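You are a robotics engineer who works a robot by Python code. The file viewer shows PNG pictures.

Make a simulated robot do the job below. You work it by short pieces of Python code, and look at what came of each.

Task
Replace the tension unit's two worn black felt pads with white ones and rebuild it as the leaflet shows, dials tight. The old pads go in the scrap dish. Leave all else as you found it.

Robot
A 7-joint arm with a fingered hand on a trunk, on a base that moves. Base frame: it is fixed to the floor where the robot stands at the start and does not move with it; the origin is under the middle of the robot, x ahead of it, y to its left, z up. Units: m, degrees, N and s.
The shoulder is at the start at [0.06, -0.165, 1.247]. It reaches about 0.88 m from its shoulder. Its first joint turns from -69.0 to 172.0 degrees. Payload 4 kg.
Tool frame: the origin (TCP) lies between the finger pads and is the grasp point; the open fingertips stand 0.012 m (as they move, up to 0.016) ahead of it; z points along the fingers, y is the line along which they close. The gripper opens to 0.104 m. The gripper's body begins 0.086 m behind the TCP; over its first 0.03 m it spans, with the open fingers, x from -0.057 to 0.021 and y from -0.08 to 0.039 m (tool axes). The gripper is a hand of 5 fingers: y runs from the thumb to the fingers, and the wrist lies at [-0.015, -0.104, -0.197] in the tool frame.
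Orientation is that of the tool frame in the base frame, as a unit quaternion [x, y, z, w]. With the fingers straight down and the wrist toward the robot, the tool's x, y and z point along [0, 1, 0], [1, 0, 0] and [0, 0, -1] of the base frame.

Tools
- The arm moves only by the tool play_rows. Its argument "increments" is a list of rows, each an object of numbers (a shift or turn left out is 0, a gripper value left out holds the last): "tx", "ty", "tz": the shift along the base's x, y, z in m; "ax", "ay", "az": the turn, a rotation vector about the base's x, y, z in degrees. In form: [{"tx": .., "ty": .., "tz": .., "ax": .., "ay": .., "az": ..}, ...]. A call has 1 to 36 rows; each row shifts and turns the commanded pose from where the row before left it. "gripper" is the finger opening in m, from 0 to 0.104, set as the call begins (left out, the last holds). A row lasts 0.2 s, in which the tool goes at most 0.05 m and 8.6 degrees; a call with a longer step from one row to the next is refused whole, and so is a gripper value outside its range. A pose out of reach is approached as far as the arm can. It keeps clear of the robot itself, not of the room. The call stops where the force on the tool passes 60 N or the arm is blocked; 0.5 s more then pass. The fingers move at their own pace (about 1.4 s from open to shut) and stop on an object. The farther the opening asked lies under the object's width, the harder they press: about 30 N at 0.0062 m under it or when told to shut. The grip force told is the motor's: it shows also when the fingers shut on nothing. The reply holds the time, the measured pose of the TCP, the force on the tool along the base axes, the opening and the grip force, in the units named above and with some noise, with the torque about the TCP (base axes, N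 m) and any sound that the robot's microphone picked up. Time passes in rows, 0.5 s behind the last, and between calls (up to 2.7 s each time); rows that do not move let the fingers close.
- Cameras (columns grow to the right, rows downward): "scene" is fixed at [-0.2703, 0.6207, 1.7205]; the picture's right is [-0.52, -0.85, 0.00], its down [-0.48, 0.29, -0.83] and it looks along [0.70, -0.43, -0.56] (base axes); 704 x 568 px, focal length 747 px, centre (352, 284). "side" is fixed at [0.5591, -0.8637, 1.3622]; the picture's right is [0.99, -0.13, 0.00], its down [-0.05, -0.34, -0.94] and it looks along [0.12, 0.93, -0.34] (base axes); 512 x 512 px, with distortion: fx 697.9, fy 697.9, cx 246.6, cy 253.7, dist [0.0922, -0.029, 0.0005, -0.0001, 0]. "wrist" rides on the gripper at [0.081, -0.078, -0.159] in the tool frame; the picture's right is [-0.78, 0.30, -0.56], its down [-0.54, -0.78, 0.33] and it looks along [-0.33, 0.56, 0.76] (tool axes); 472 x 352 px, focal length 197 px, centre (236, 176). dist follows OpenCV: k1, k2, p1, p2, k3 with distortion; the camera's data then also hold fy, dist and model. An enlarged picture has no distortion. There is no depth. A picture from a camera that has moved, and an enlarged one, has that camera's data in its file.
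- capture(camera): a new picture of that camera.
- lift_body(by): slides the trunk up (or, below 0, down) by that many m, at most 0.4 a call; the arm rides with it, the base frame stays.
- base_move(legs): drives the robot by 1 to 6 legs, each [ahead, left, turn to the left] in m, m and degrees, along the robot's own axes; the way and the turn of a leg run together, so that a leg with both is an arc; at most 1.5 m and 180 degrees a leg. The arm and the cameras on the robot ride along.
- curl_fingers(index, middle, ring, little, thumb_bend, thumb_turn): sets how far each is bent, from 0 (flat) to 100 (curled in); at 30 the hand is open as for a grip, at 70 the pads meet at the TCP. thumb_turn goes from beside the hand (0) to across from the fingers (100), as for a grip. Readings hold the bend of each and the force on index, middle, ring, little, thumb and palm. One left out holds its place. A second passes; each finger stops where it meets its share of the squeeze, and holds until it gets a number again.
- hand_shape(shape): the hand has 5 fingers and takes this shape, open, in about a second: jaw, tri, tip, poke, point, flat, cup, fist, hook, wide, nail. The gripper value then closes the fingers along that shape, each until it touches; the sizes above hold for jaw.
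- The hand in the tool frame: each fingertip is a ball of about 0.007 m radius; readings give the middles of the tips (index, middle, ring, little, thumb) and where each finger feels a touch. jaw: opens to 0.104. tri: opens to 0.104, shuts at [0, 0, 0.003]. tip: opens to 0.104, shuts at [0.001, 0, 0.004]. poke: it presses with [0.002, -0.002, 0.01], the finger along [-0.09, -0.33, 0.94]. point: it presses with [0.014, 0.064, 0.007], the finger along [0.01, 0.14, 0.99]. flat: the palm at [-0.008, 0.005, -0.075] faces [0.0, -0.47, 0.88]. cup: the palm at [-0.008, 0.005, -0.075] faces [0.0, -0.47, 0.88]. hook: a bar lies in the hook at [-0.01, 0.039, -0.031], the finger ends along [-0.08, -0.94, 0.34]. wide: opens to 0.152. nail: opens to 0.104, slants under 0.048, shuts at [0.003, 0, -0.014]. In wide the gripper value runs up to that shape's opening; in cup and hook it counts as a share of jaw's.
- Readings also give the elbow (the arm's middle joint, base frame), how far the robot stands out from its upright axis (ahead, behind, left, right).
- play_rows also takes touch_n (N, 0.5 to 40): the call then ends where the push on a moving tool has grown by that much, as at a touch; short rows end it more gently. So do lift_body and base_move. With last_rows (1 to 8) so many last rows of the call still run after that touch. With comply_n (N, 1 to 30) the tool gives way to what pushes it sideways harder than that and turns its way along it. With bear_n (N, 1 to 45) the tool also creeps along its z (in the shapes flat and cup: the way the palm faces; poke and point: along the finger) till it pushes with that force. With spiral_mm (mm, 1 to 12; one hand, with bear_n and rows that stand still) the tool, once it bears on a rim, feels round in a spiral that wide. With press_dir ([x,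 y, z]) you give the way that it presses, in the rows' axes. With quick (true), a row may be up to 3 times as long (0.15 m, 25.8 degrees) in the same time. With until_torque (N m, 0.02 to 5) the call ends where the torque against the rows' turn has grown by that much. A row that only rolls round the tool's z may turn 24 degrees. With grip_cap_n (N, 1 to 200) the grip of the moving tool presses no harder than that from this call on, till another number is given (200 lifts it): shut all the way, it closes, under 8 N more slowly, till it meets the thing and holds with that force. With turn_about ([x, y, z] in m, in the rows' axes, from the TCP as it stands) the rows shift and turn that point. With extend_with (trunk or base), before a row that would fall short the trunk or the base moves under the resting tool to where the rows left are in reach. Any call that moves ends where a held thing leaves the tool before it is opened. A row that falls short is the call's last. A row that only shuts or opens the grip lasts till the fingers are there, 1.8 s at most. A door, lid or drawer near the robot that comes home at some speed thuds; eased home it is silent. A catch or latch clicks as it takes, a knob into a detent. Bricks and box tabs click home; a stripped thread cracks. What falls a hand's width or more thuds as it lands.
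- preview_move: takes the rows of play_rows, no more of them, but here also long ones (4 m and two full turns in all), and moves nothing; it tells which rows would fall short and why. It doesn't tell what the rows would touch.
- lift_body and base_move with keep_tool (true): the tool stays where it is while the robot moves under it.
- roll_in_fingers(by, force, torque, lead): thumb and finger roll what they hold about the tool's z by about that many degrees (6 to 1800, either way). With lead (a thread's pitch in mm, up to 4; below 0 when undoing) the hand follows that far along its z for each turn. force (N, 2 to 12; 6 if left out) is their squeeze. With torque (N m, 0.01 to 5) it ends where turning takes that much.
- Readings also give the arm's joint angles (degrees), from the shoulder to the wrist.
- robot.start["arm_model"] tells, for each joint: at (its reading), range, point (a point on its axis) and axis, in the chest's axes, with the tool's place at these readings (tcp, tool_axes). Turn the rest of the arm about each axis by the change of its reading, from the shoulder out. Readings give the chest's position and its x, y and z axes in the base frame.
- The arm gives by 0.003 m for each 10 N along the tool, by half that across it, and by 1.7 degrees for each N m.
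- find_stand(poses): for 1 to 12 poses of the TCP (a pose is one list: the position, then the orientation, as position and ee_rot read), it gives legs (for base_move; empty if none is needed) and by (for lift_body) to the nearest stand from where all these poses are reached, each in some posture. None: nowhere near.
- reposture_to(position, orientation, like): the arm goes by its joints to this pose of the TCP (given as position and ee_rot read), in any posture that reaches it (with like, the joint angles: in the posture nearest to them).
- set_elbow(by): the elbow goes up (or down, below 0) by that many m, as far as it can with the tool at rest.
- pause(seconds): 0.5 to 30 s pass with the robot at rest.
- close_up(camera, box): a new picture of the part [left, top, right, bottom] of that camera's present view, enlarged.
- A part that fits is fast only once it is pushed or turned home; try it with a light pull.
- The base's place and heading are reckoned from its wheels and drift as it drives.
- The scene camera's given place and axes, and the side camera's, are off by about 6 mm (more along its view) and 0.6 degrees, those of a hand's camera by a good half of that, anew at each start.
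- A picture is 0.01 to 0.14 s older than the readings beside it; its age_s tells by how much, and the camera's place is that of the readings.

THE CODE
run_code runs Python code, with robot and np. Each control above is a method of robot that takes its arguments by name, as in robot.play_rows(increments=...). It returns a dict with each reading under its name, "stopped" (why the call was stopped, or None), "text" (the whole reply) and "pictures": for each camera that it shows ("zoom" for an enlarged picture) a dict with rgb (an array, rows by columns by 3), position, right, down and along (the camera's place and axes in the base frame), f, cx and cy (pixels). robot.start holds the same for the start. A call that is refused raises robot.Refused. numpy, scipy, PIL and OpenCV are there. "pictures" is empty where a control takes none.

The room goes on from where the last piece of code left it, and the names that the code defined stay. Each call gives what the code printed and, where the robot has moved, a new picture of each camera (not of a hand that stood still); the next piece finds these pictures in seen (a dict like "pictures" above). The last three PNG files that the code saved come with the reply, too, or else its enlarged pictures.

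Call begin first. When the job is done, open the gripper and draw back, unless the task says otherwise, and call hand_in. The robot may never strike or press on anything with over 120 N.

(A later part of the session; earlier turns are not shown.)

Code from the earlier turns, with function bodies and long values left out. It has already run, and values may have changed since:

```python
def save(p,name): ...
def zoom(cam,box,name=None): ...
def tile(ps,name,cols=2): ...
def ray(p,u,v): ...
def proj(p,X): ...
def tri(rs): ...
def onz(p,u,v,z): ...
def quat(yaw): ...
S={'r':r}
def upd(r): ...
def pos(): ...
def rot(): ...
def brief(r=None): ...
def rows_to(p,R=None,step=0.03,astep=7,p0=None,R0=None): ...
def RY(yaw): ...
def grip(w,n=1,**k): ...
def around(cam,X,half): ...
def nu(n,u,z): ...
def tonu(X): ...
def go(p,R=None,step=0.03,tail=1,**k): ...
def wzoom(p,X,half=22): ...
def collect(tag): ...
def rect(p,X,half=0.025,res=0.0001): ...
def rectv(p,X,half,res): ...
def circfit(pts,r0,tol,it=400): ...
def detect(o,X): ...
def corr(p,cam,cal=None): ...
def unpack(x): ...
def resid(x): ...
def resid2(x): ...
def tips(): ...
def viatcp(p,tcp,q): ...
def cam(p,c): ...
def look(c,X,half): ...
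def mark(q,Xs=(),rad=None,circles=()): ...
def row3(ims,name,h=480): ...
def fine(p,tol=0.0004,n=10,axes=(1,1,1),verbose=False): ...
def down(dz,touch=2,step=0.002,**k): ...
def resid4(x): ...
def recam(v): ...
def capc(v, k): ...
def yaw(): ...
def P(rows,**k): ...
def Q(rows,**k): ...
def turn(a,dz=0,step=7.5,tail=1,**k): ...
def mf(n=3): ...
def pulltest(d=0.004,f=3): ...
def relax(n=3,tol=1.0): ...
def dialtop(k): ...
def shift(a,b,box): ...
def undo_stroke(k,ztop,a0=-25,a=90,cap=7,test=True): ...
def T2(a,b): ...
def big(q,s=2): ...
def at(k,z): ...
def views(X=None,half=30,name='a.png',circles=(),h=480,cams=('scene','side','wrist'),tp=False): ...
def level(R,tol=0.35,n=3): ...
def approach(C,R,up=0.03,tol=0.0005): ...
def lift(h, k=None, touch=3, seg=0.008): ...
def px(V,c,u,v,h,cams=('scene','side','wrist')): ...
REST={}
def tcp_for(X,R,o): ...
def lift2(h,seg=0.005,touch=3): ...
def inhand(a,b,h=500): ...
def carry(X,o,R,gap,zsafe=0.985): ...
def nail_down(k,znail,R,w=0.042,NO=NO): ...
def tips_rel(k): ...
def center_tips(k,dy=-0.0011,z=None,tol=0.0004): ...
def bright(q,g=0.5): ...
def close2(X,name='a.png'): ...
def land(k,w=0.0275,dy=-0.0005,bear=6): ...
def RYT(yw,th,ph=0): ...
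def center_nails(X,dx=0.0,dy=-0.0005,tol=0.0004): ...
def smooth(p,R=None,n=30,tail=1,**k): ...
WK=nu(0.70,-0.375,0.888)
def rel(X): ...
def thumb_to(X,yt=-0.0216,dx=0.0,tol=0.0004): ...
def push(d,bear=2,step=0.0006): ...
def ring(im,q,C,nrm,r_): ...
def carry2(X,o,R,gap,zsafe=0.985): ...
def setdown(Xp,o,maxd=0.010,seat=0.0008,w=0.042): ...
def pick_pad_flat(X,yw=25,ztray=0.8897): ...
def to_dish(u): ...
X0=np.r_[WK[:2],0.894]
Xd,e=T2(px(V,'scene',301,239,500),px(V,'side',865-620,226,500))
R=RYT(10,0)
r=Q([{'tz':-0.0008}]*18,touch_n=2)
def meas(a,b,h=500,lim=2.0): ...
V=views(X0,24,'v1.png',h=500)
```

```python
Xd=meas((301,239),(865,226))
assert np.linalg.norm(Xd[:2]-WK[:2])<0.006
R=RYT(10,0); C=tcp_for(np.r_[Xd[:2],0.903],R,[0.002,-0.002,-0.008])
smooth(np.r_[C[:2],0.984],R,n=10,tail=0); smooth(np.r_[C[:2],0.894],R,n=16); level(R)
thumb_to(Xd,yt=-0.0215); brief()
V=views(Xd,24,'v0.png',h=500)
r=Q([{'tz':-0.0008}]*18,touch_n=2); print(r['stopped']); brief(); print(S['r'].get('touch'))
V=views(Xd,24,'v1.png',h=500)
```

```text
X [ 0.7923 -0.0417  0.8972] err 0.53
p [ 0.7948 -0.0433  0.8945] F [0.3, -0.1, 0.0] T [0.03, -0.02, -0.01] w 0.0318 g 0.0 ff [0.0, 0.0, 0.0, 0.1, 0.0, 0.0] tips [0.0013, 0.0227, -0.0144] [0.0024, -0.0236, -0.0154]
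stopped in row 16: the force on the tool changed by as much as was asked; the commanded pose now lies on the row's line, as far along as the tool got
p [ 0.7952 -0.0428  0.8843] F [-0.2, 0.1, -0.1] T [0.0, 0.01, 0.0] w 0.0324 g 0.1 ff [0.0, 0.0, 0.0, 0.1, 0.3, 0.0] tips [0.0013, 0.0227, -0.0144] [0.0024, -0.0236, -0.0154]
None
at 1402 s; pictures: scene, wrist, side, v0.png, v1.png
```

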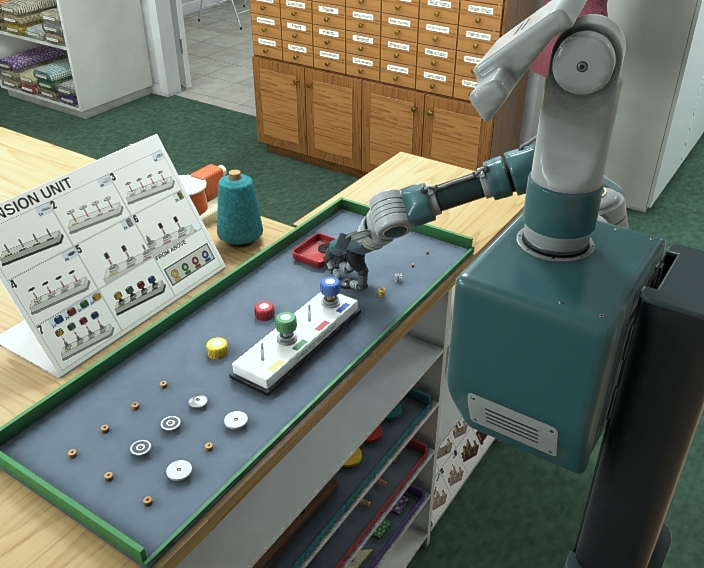

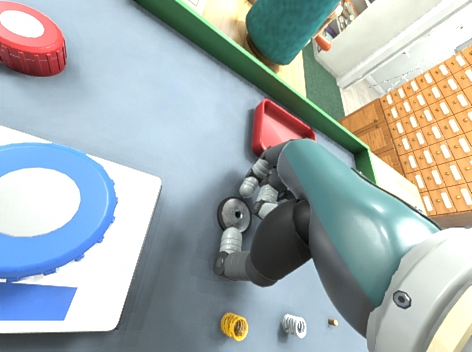

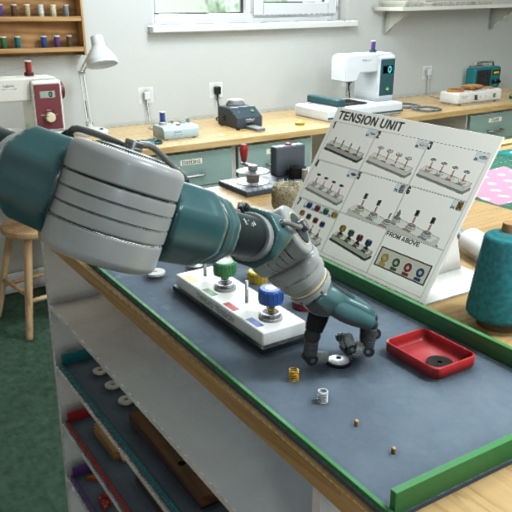

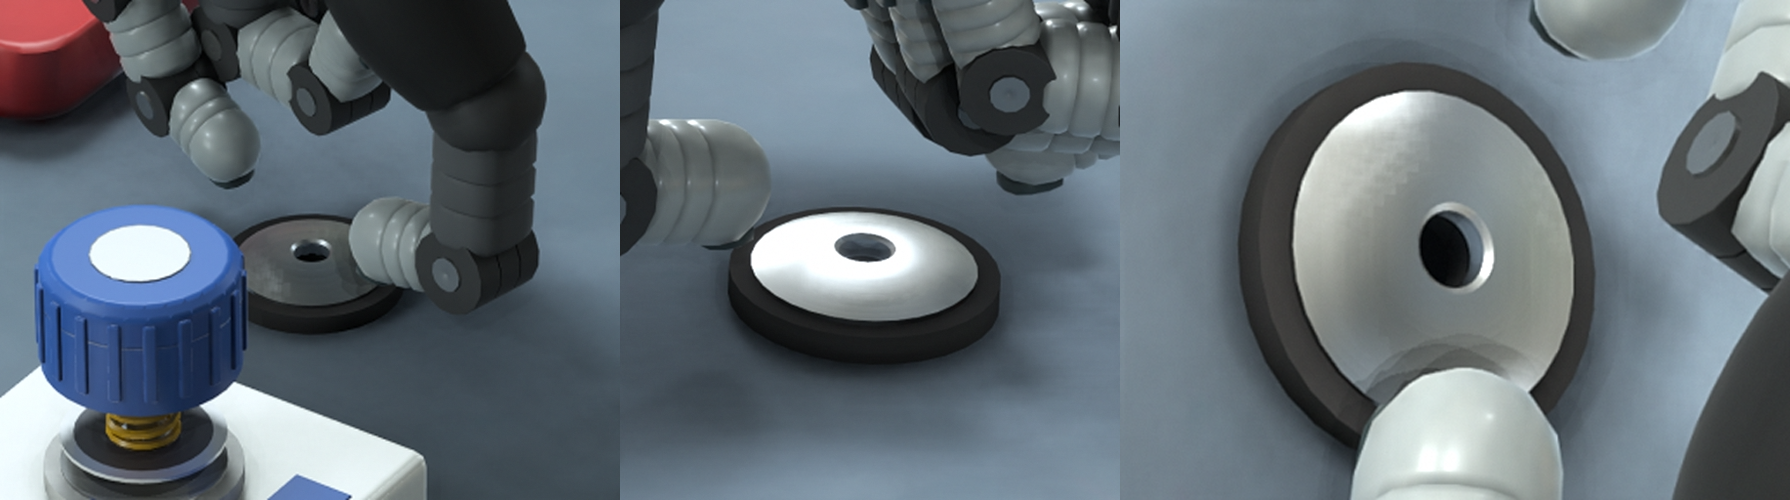

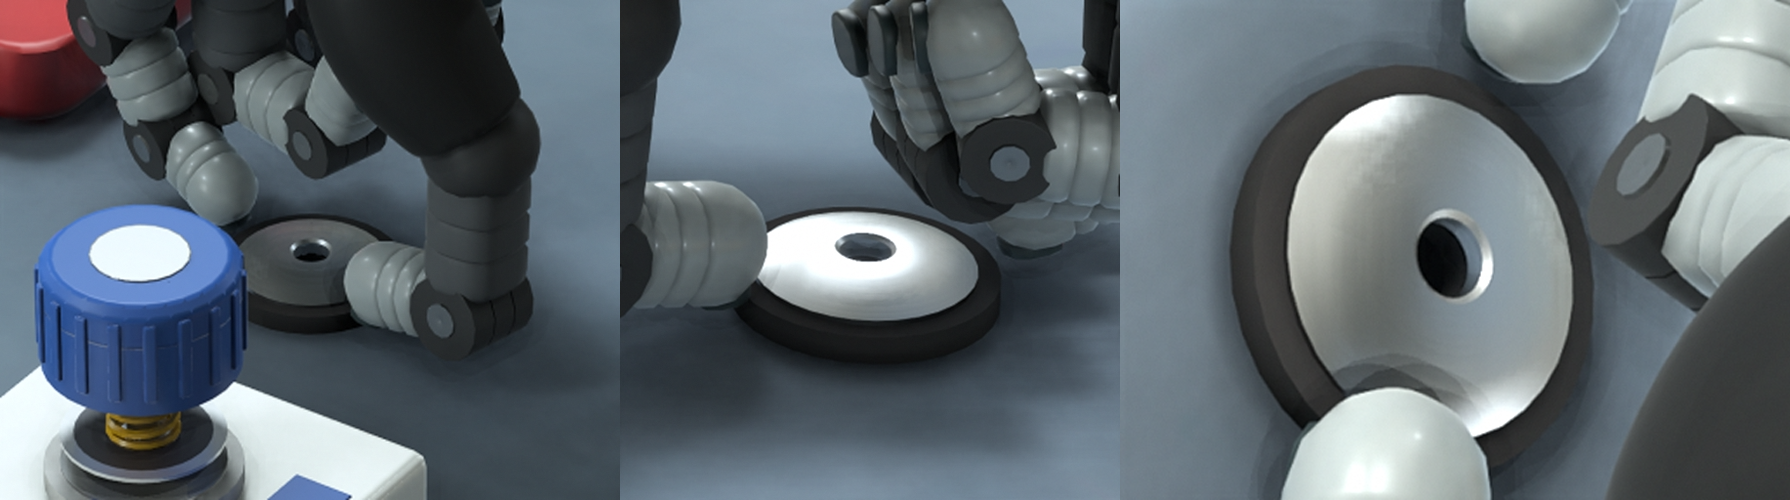

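```python
p0=pos().copy()
r=P([{}]*3,bear_n=2); brief()
push(0.006,bear=2); brief(); V=views(Xd,28,'v0.png',h=500)
push(0.007,bear=1.5); brief(); V=views(Xd,28,'v1.png',h=500); print((pos()-p0)*1000)
```

```text
p [ 0.7941 -0.0417  0.8825] F [-0.9, 0.1, 2.2] T [-0.02, 0.04, -0.02] w 0.0324 g 0.2 ff [0.0, 0.0, 0.1, 0.0, 2.6, 0.0] tips [0.0013, 0.0227, -0.0144] [0.0014, -0.024, -0.0162]
p [ 0.8008 -0.0415  0.8828] F [-0.2, 0.4, 0.6] T [0.0, 0.06, -0.01] w 0.0317 g 0.1 ff [0.0, 0.0, 0.0, 0.0, 0.6, 0.0] tips [0.0013, 0.0227, -0.0144] [0.002, -0.0242, -0.0151]
p [ 0.8068 -0.0394  0.8833] F [0.9, 0.5, 0.2] T [-0.02, 0.01, 0.01] w 0.0322 g 0.2 ff [0.0, 0.1, 0.1, 0.0, 0.9, 0.1] tips [0.0013, 0.0227, -0.0144] [0.002, -0.0242, -0.0151]
[11.6  3.4 -1. ]
at 1408 s; pictures: scene, wrist, side, v0.png, v1.png
```

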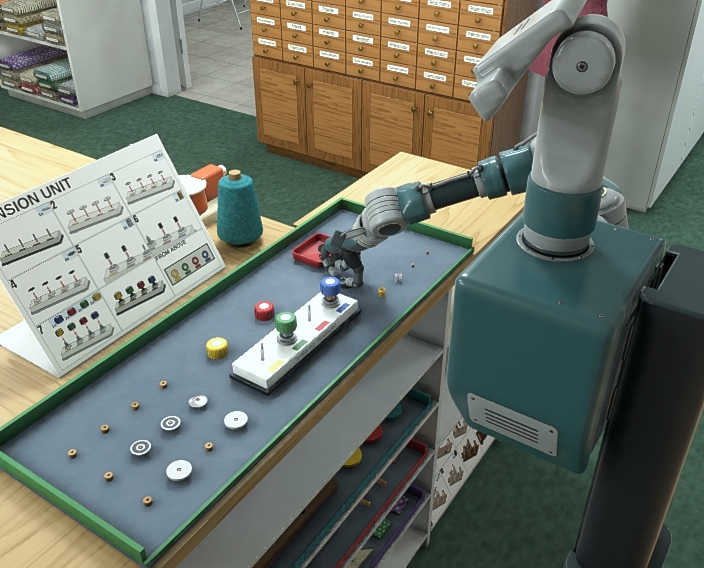

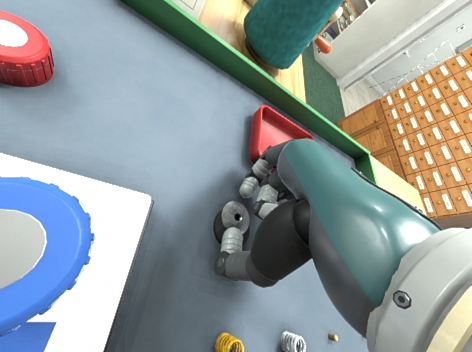

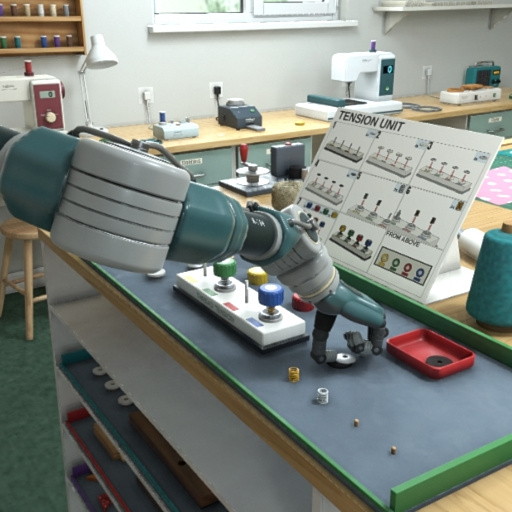

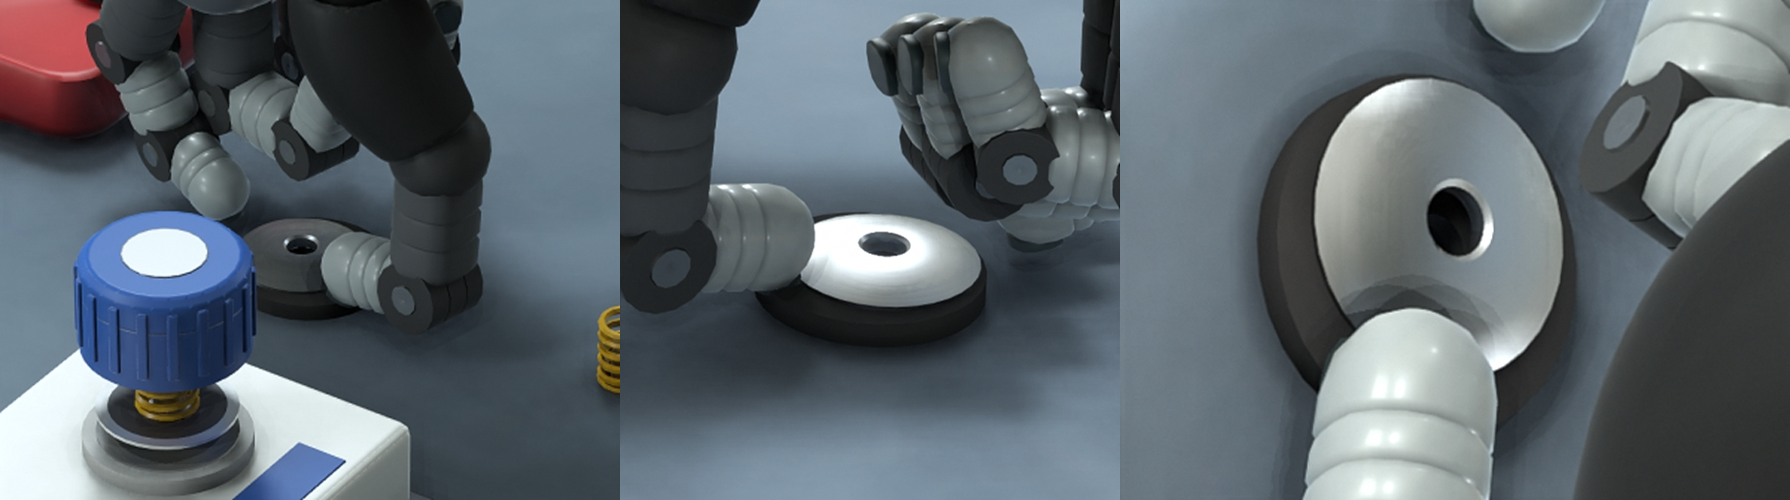

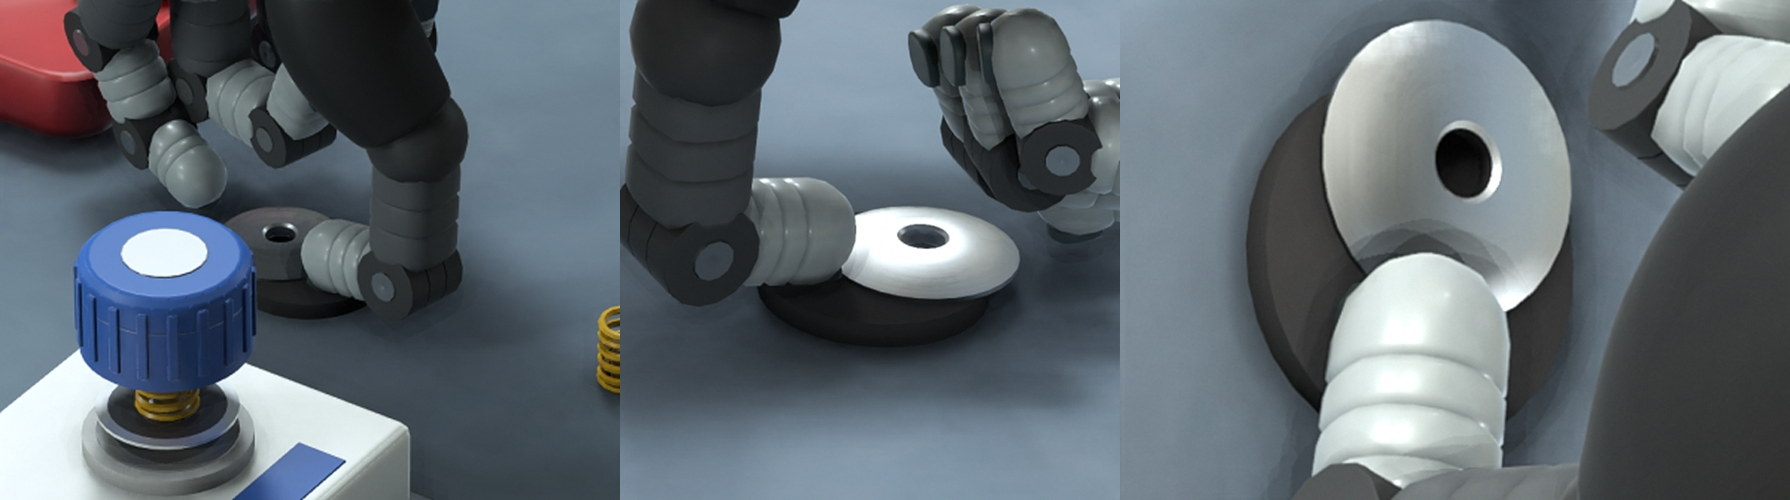

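```python
X1=meas((280,233),(922,236)); print((X1-Xd)*1000)
push(0.0055,bear=1.5); brief(); V=views(Xd+[0.008,0,0],28,'v1.png',h=500); print((pos()-p0)*1000)
```

```text
X [ 0.8019 -0.0394  0.8972] err 0.55
[ 9.5905  2.2541 -0.034 ]
p [ 0.8122 -0.0382  0.8836] F [-0.9, -0.2, 0.8] T [0.04, 0.0, 0.0] w 0.0318 g 0.1 ff [0.1, 0.1, 0.0, 0.0, 0.3, 0.0] tips [0.0013, 0.0227, -0.0144] [0.002, -0.0242, -0.0151]
[17.   4.6 -0.7]
at 1411 s; pictures: scene, wrist, side, v1.png
```

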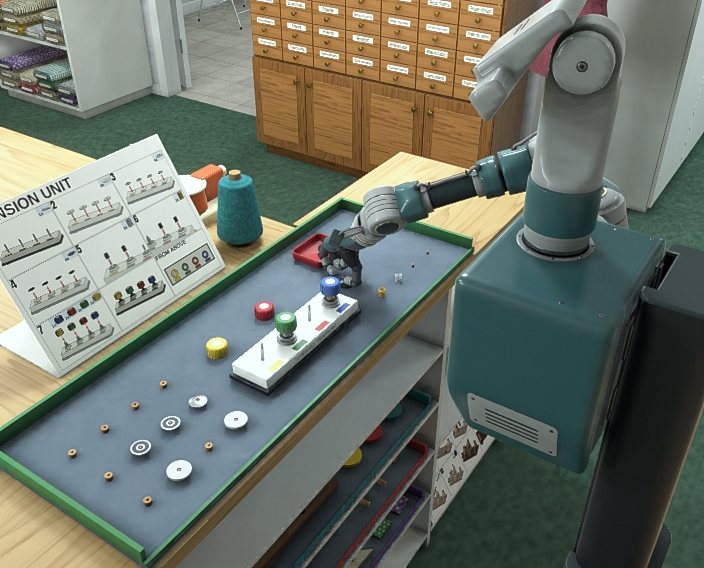

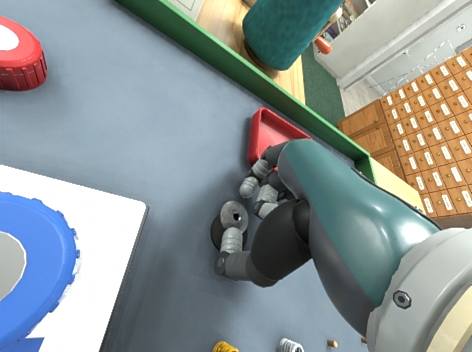

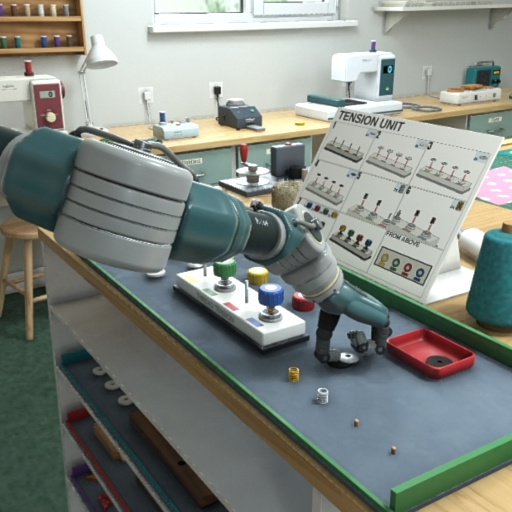

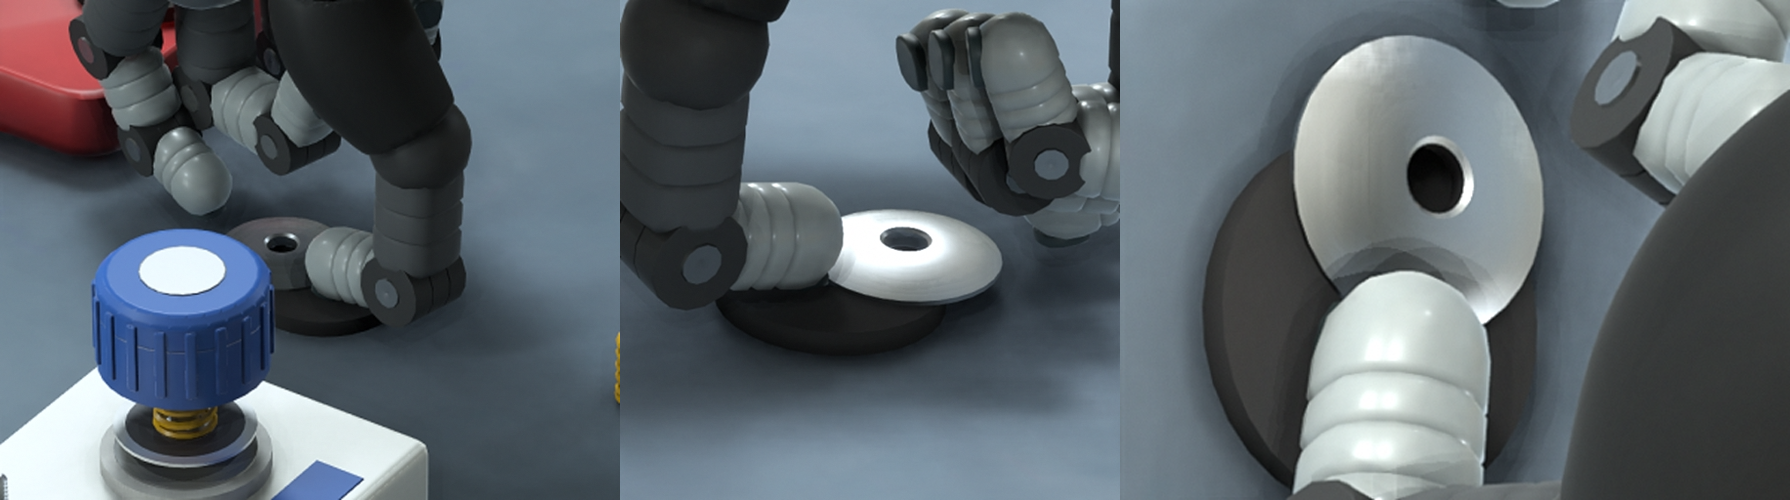

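```python
X1=meas((282,243),(905,239)); print((X1-Xd)*1000)
push(0.0030,bear=1.5); brief(); V=views(Xd+[0.008,0,0],28,'v0.png',h=500); print((pos()-p0)*1000)
y=rot().apply([0,1,0]); P([{'tx':-y[0]*0.0008,'ty':-y[1]*0.0008,'tz':0.0002}]*4+[{'tz':0.003}]*8+[{}])
V=views(Xd+[0.008,0,0],28,'v1.png',h=500)
```

```text
X [ 0.8066 -0.0382  0.8972] err 0.53
[14.3054  3.5321 -0.0173]
p [ 0.8162 -0.0376  0.8837] F [0.1, -0.1, 2.3] T [0.0, 0.06, 0.01] w 0.032 g 0.0 ff [0.1, 0.0, 0.0, 0.1, 2.5, 0.0] tips [0.0013, 0.0227, -0.0144] [0.002, -0.0242, -0.0151]
[21.   5.2 -0.6]
at 1415 s; pictures: scene, wrist, side, v0.png, v1.png
```

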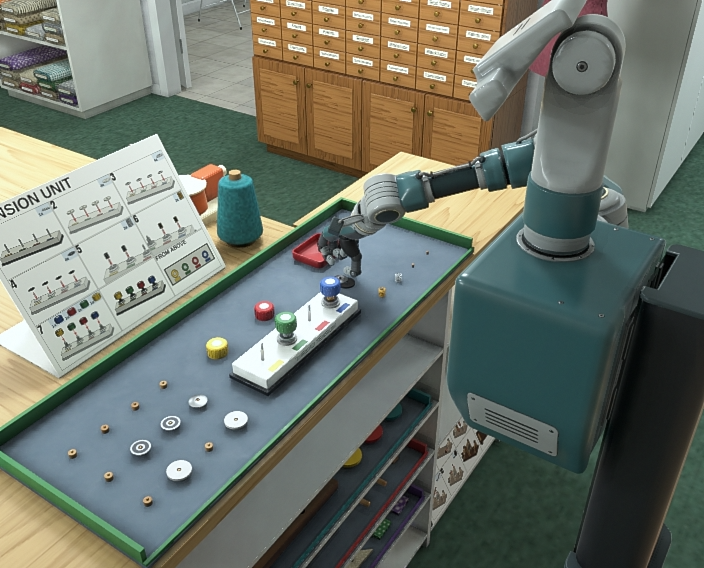

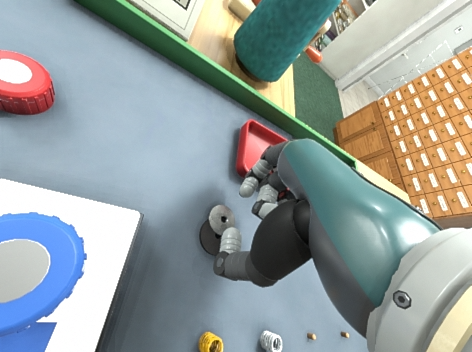

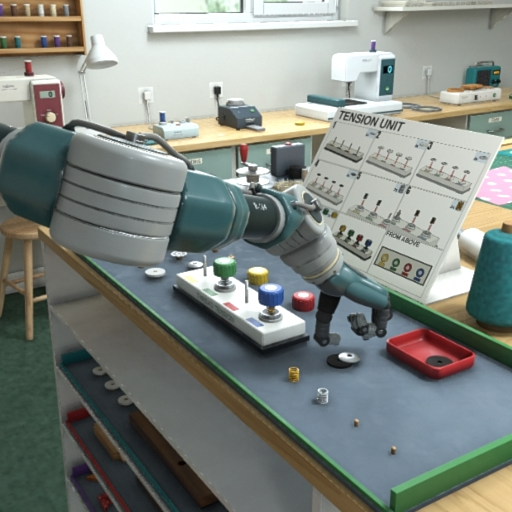

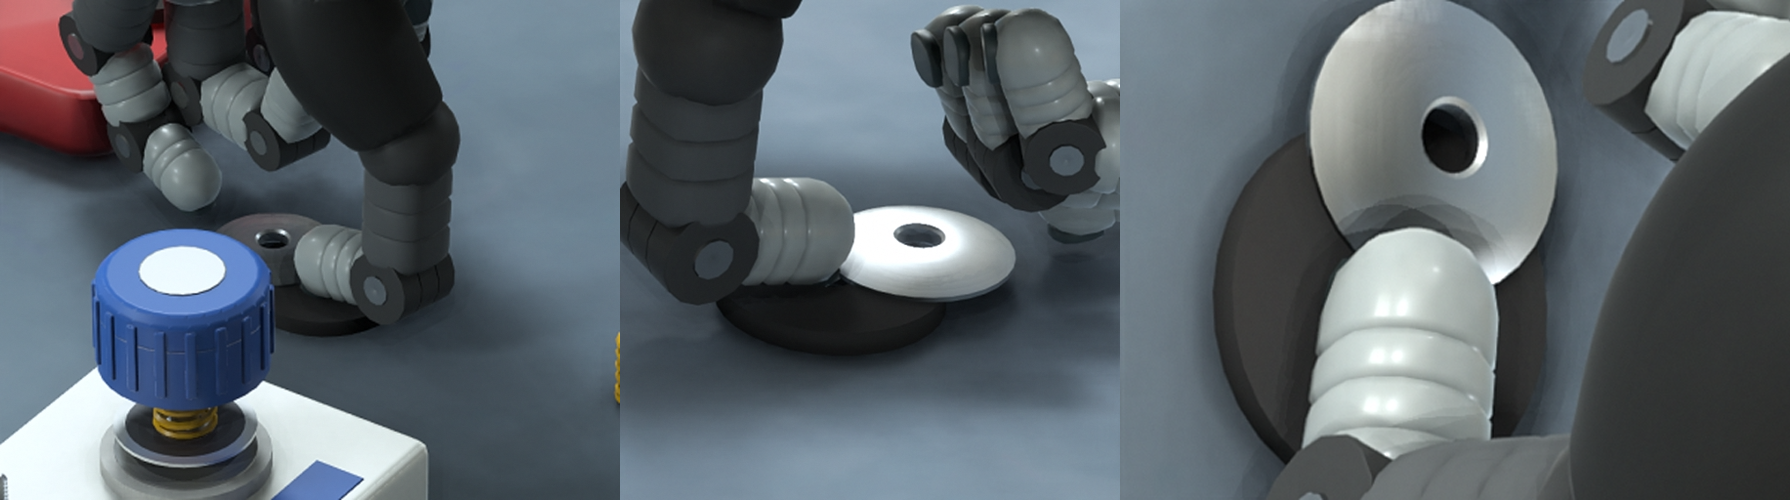

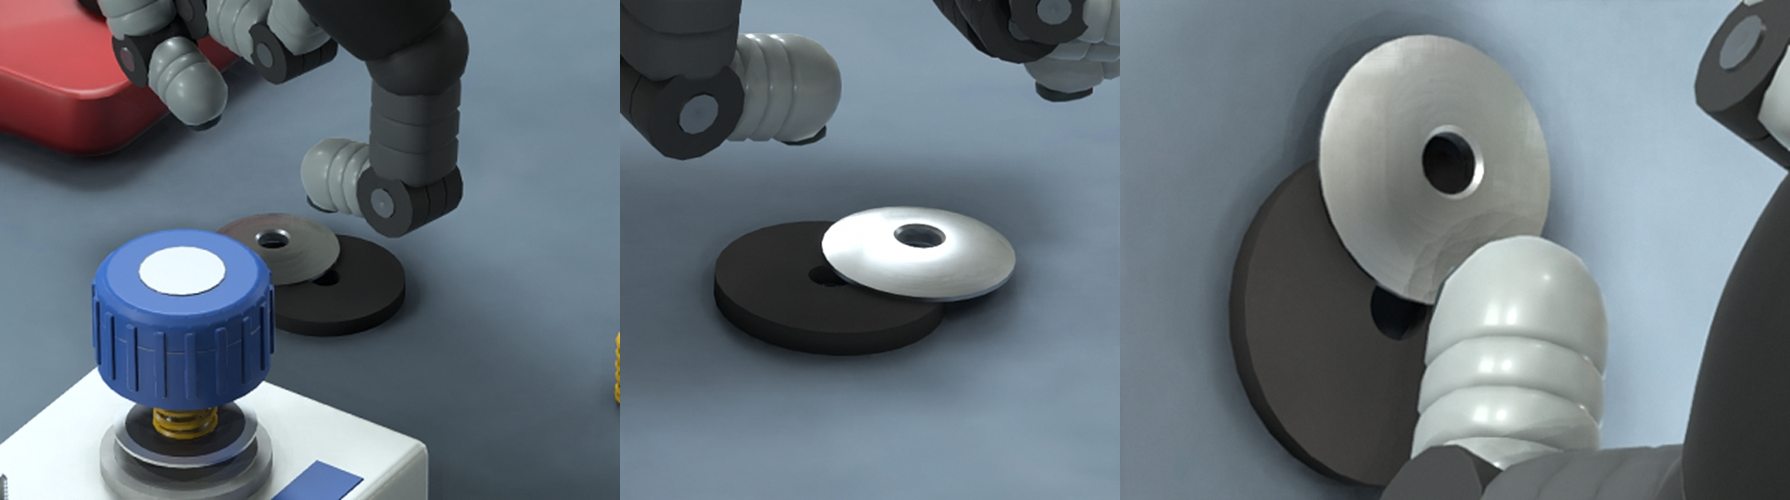

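```python
X1=meas((272,239),(919,236)); Xp=meas((325,277),(829,275),lim=3)
d=X1-Xd; print(d*1000, np.degrees(np.arctan2(d[1],d[0])), (X1-Xp)*1000)
ywd=np.degrees(np.arctan2(d[1],d[0]))+90
R=RYT(ywd-3,0)
smooth(np.r_[pos()[:2],0.985],n=10,tail=0)
C=tcp_for(np.r_[X1[:2],0.9935],R,[0.002,-0.0008,-0.008])
smooth(C,R,n=24); grip(0.040); level(R); print(S['r']['elbow'], S['r']['joints'] if 'joints' in S['r'] else S['r'].keys())
```

```text
X [ 0.8092 -0.0372  0.8971] err 0.76
X [ 0.7938 -0.0415  0.8939] err 0.62
[16.9034  4.5047 -0.1223] 14.922501253073031 [15.4501  4.3147  3.2621]
[0.5475, -0.2643, 1.2111] dict_keys(['stopped', 'text', 'time_s', 'position', 'ee_rot', 'contact_force', 'torque', 'width', 'grip_force', 'shape', 'bend', 'finger forces', 'fingertips', 'joint angles', 'elbow', "joints allow a turn about the tool's z of", 'trunk travel left (down, up)', 'robot x, y, heading', 'stands out', 'chest position', 'chest axes', 'pictures'])
at 1425 s; pictures: scene, wrist, side
```

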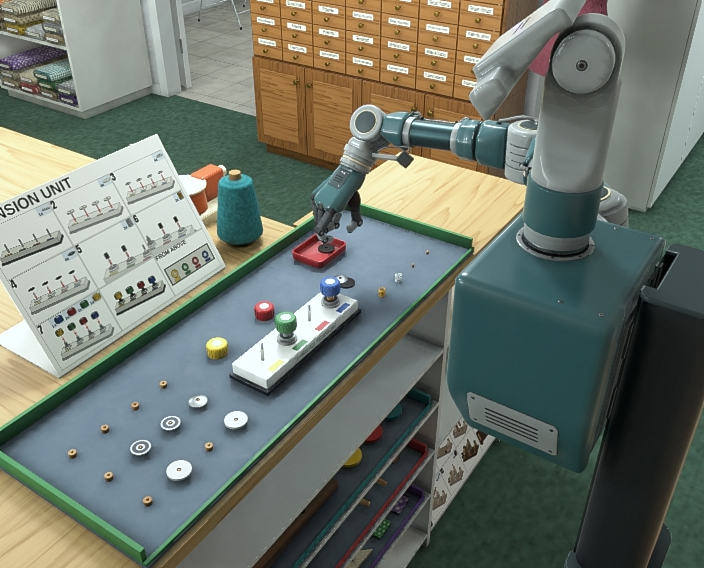

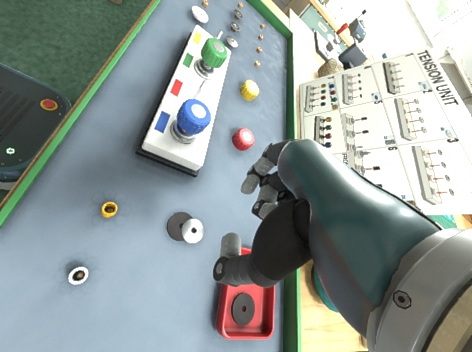

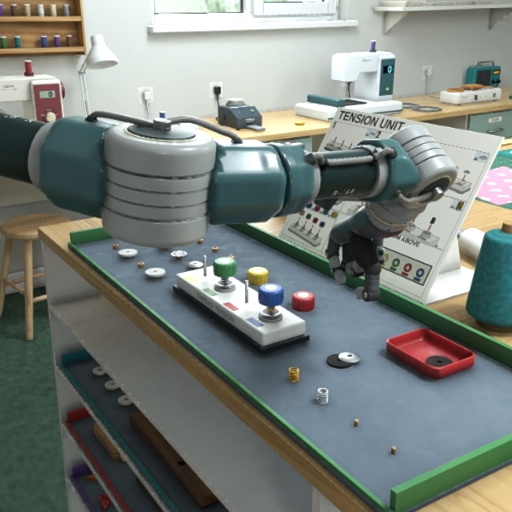

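```python
R=RYT(ywd-1,0)
C=tcp_for(np.r_[X1[:2],0.905],R,[0.002,-0.0008,-0.008])
smooth(C,R,n=20); level(R); center_nails(X1,dx=0.0003,dy=-0.0005); brief()
r=Q([{'tz':-0.001}]*22,touch_n=2); print(r['stopped']); brief(); zt=pos()[2]
center_nails(X1,dx=0.0003,dy=-0.0005) if False else None
print(rel(X1)*1000 if np.abs(rel(X1)).max()<1 else rel(X1))
V=views(X1,26,'v1.png',h=500)
```

```text
p [ 0.8104 -0.0364  0.8963] F [0.8, -0.1, -0.4] T [0.01, -0.01, 0.02] w 0.0398 g 0.2 ff [0.0, 0.0, 0.0, 0.0, 0.0, 0.1] tips [0.0003, 0.0265, -0.0142] [0.0015, -0.0281, -0.0144]
stopped in row 19: the force on the tool changed by as much as was asked; the commanded pose now lies on the row's line, as far along as the tool got
p [ 0.8111 -0.0372  0.8808] F [-0.6, -0.6, 1.1] T [0.03, 0.02, 0.04] w 0.0406 g 0.0 ff [1.2, 0.0, 0.1, 0.0, 0.0, 0.0] tips [0.0003, 0.0265, -0.0142] [0.0015, -0.0281, -0.0144]
[array([-1.5, 26. ,  2.1]), array([ -0.3, -28.6,   1.9])]
at 1437 s; pictures: scene, wrist, side, v1.png
```

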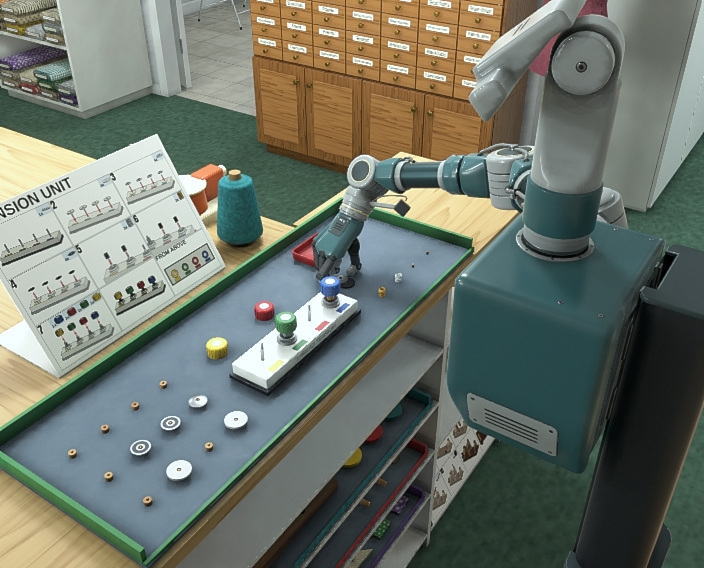

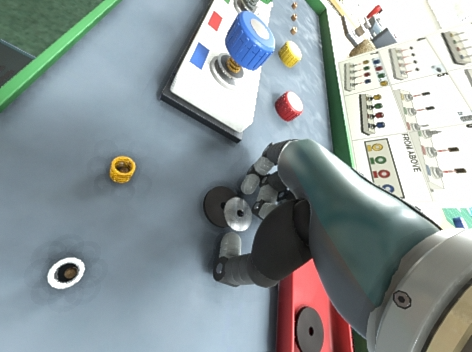

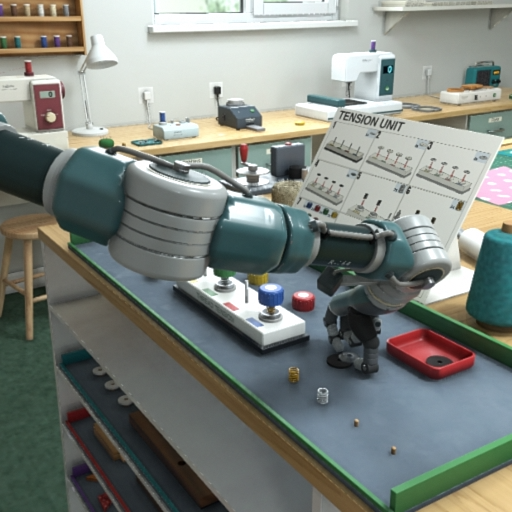

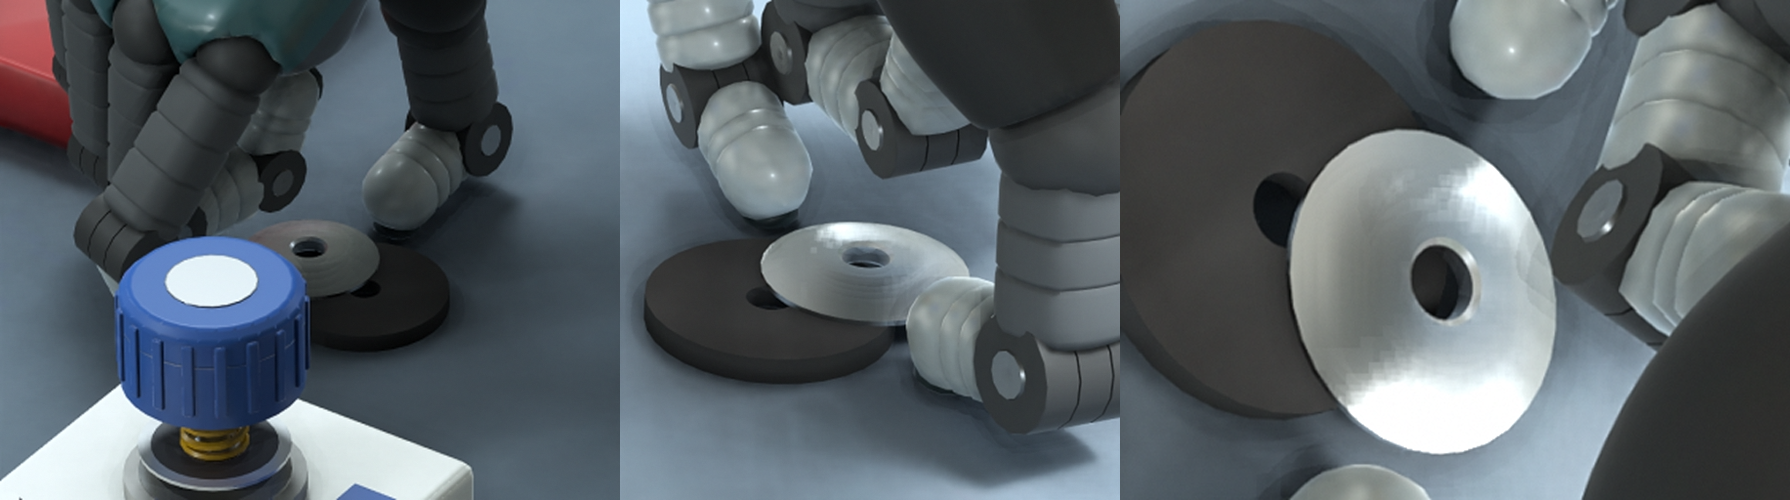

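```python
fine(np.r_[pos()[:2],0.8835],tol=0.0004,n=6)
center_nails(X1,dx=0.0007,dy=-0.0005); fine(np.r_[pos()[:2],0.8835],tol=0.0003,n=4,axes=(0,0,1)); print(rel(X1),pos())
r=P([{}]*10,gripper=0.0,grip_cap_n=4); brief(); print(S['r'].get('touch'))
V=views(X1,26,'v0.png',h=500)
P([{'tz':0.001}]*5+[{}]); brief()
V=views(X1,26,'v1.png',h=500)
```

```text
[array([-1.2, 26.5, -0.6]), array([  0. , -28.1,  -0.8])] [ 0.8107 -0.0369  0.8835]
p [ 0.8102 -0.036   0.8843] F [0.0, -0.7, 0.9] T [-0.02, 0.02, 0.03] w 0.0209 g 4.1 ff [5.8, 0.0, 0.0, 0.0, 6.3, 0.1] tips [0.0033, 0.0166, -0.0131] [0.0036, -0.0204, -0.0134]
[[-0.0014, 0.0122, -0.0069], None, None, None, [-0.0006, -0.0148, -0.0059]]
p [ 0.8105 -0.036   0.8898] F [-0.3, -0.7, -0.2] T [0.02, 0.0, -0.01] w 0.0207 g 4.0 ff [5.4, 0.0, 0.0, 0.0, 5.4, 0.0] tips [0.0033, 0.0166, -0.0131] [0.0036, -0.0204, -0.0134]
at 1446 s; pictures: scene, wrist, side, v0.png, v1.png
```

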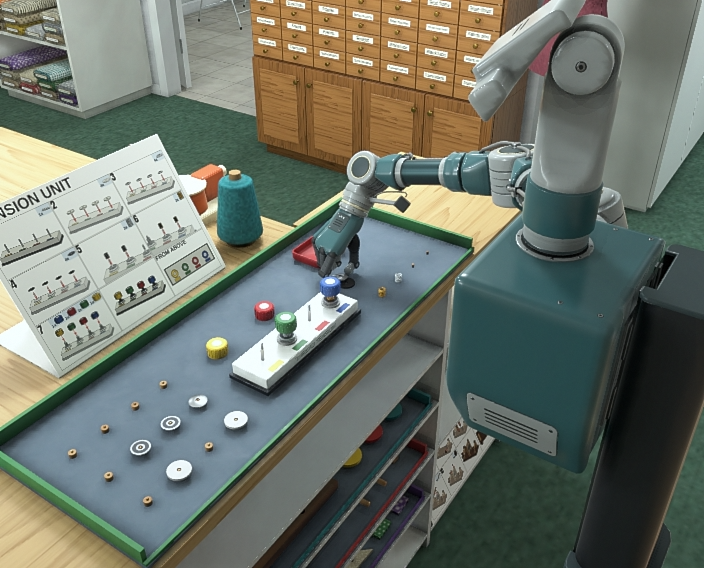

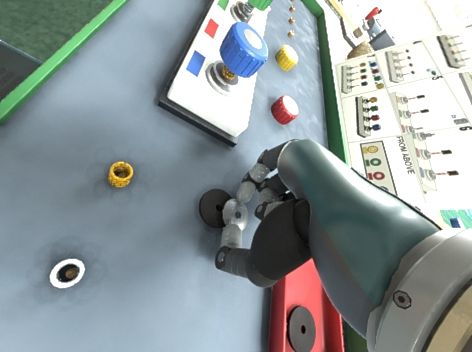

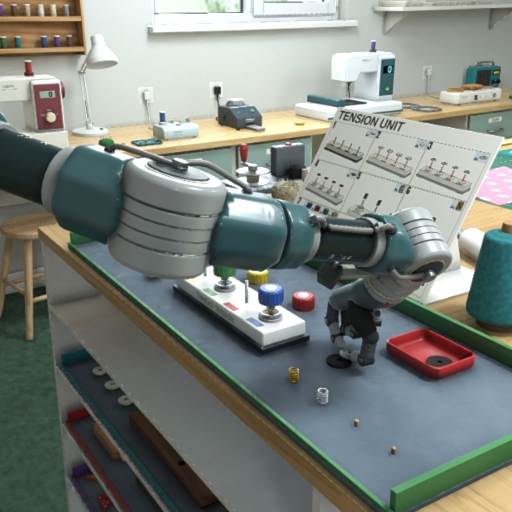

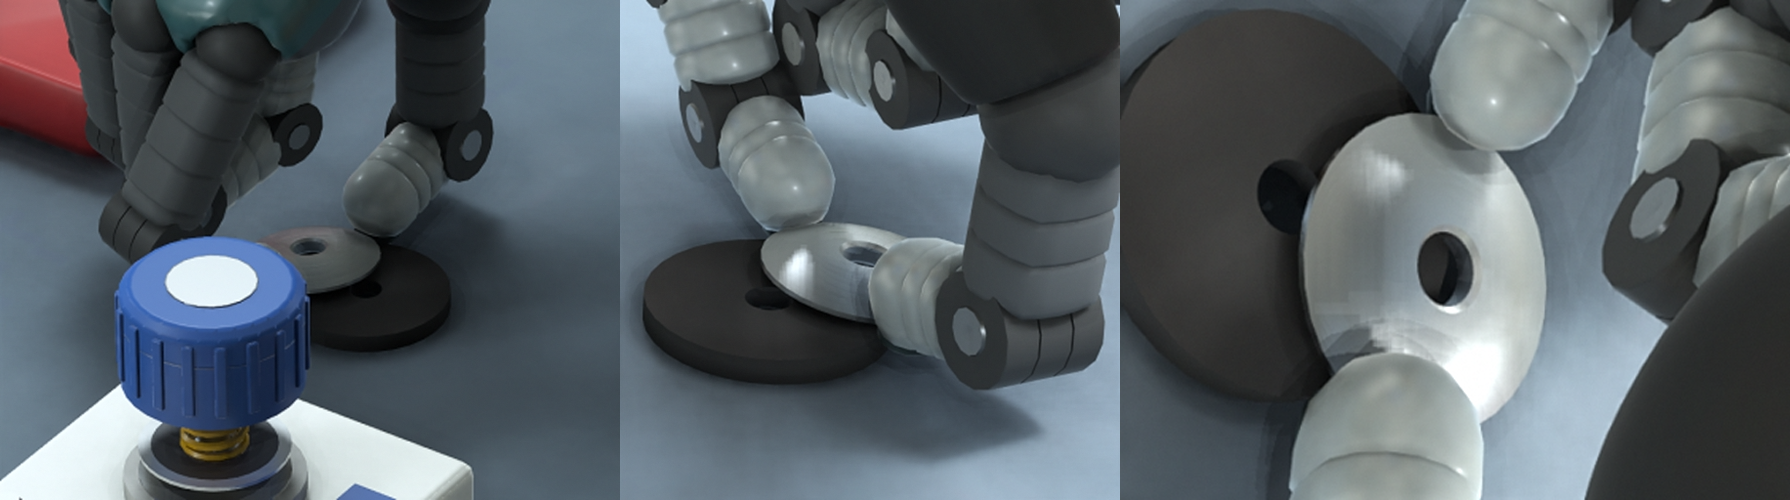

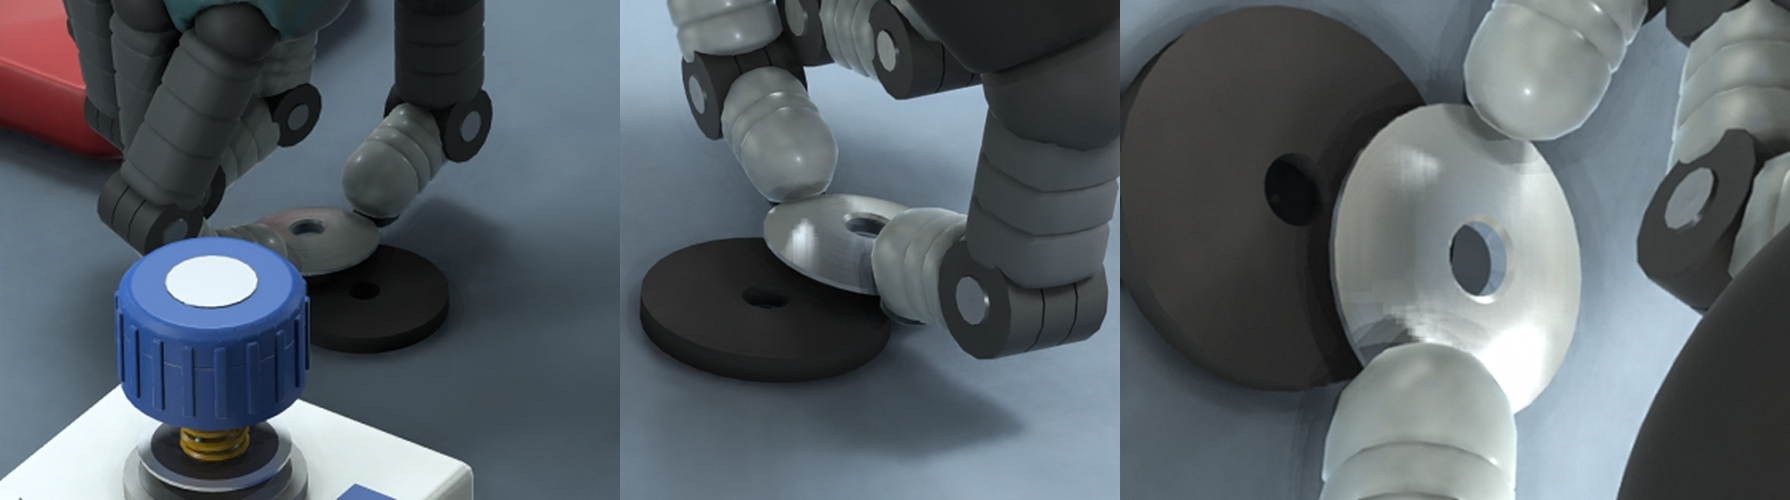

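```python
smooth(np.r_[pos()[:2],0.986],n=16,tail=0); 
R=RYT(45,0)
C=tcp_for(REST[8]+[0,0,0.03],R,[0.002,-0.0008,-0.012])
smooth(np.r_[nu(0.62,-0.1)[:2],0.99],RYT(60,0),n=26,tail=0)
smooth(np.r_[C[:2],0.988],R,n=24,tail=0); print(S['r']['elbow'])
smooth(C,R,n=14); level(R); brief()
V=views(pos()+[0,0,0.005],24,'v1.png',h=500)
```

```text
Traceback (most recent call last):
  File "code103", line 4, in <module>
    smooth(np.r_[nu(0.62,-0.1)[:2],0.99],RYT(60,0),n=26,tail=0)
                 ~~^^^^^^^^^^^
TypeError: nu() missing 1 required positional argument: 'z'
at 1450 s; pictures: scene, wrist, side
```

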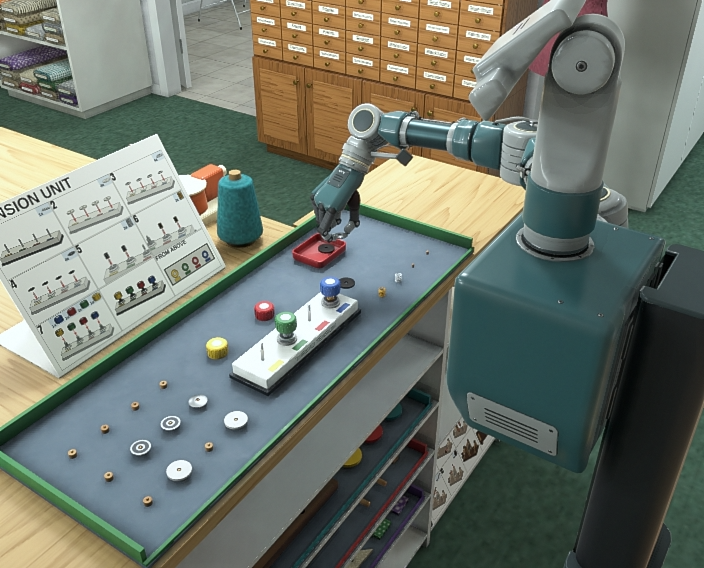

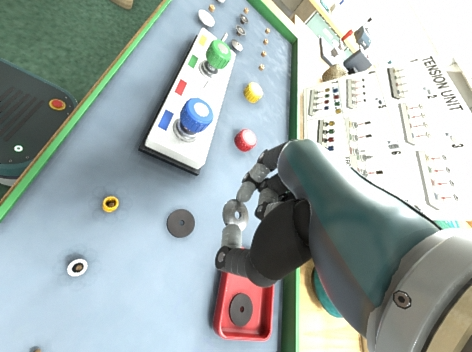

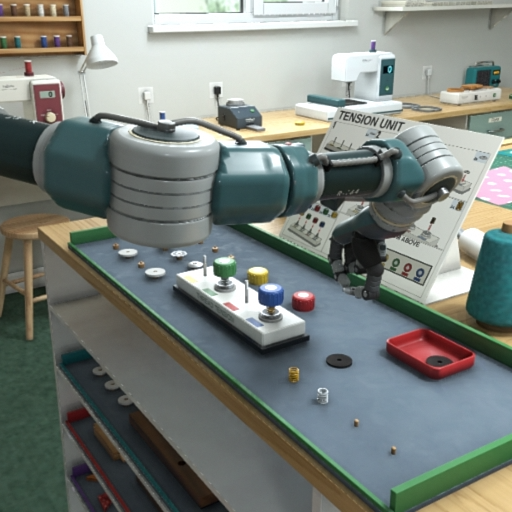

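```python
smooth(np.r_[pos()[:2],0.995],RYT(45,0),n=18,tail=0)
smooth(np.r_[C[:2],0.995],R,n=36,tail=0); print(S['r']['elbow'])
smooth(C,R,n=14); level(R); brief()
V=views(pos()+[0,0,0.010],22,'v1.png',h=500)
```

```text
[0.5943, -0.0042, 1.1919]
p [0.5281 0.3714 0.9161] F [0.2, 0.5, 0.3] T [-0.01, 0.04, 0.01] w 0.0204 g 4.2 ff [6.0, 0.0, 0.1, 0.0, 5.9, 0.1] tips [0.0029, 0.0174, -0.0122] [0.0031, -0.0207, -0.0142]
at 1465 s; pictures: scene, wrist, side, v1.png
```

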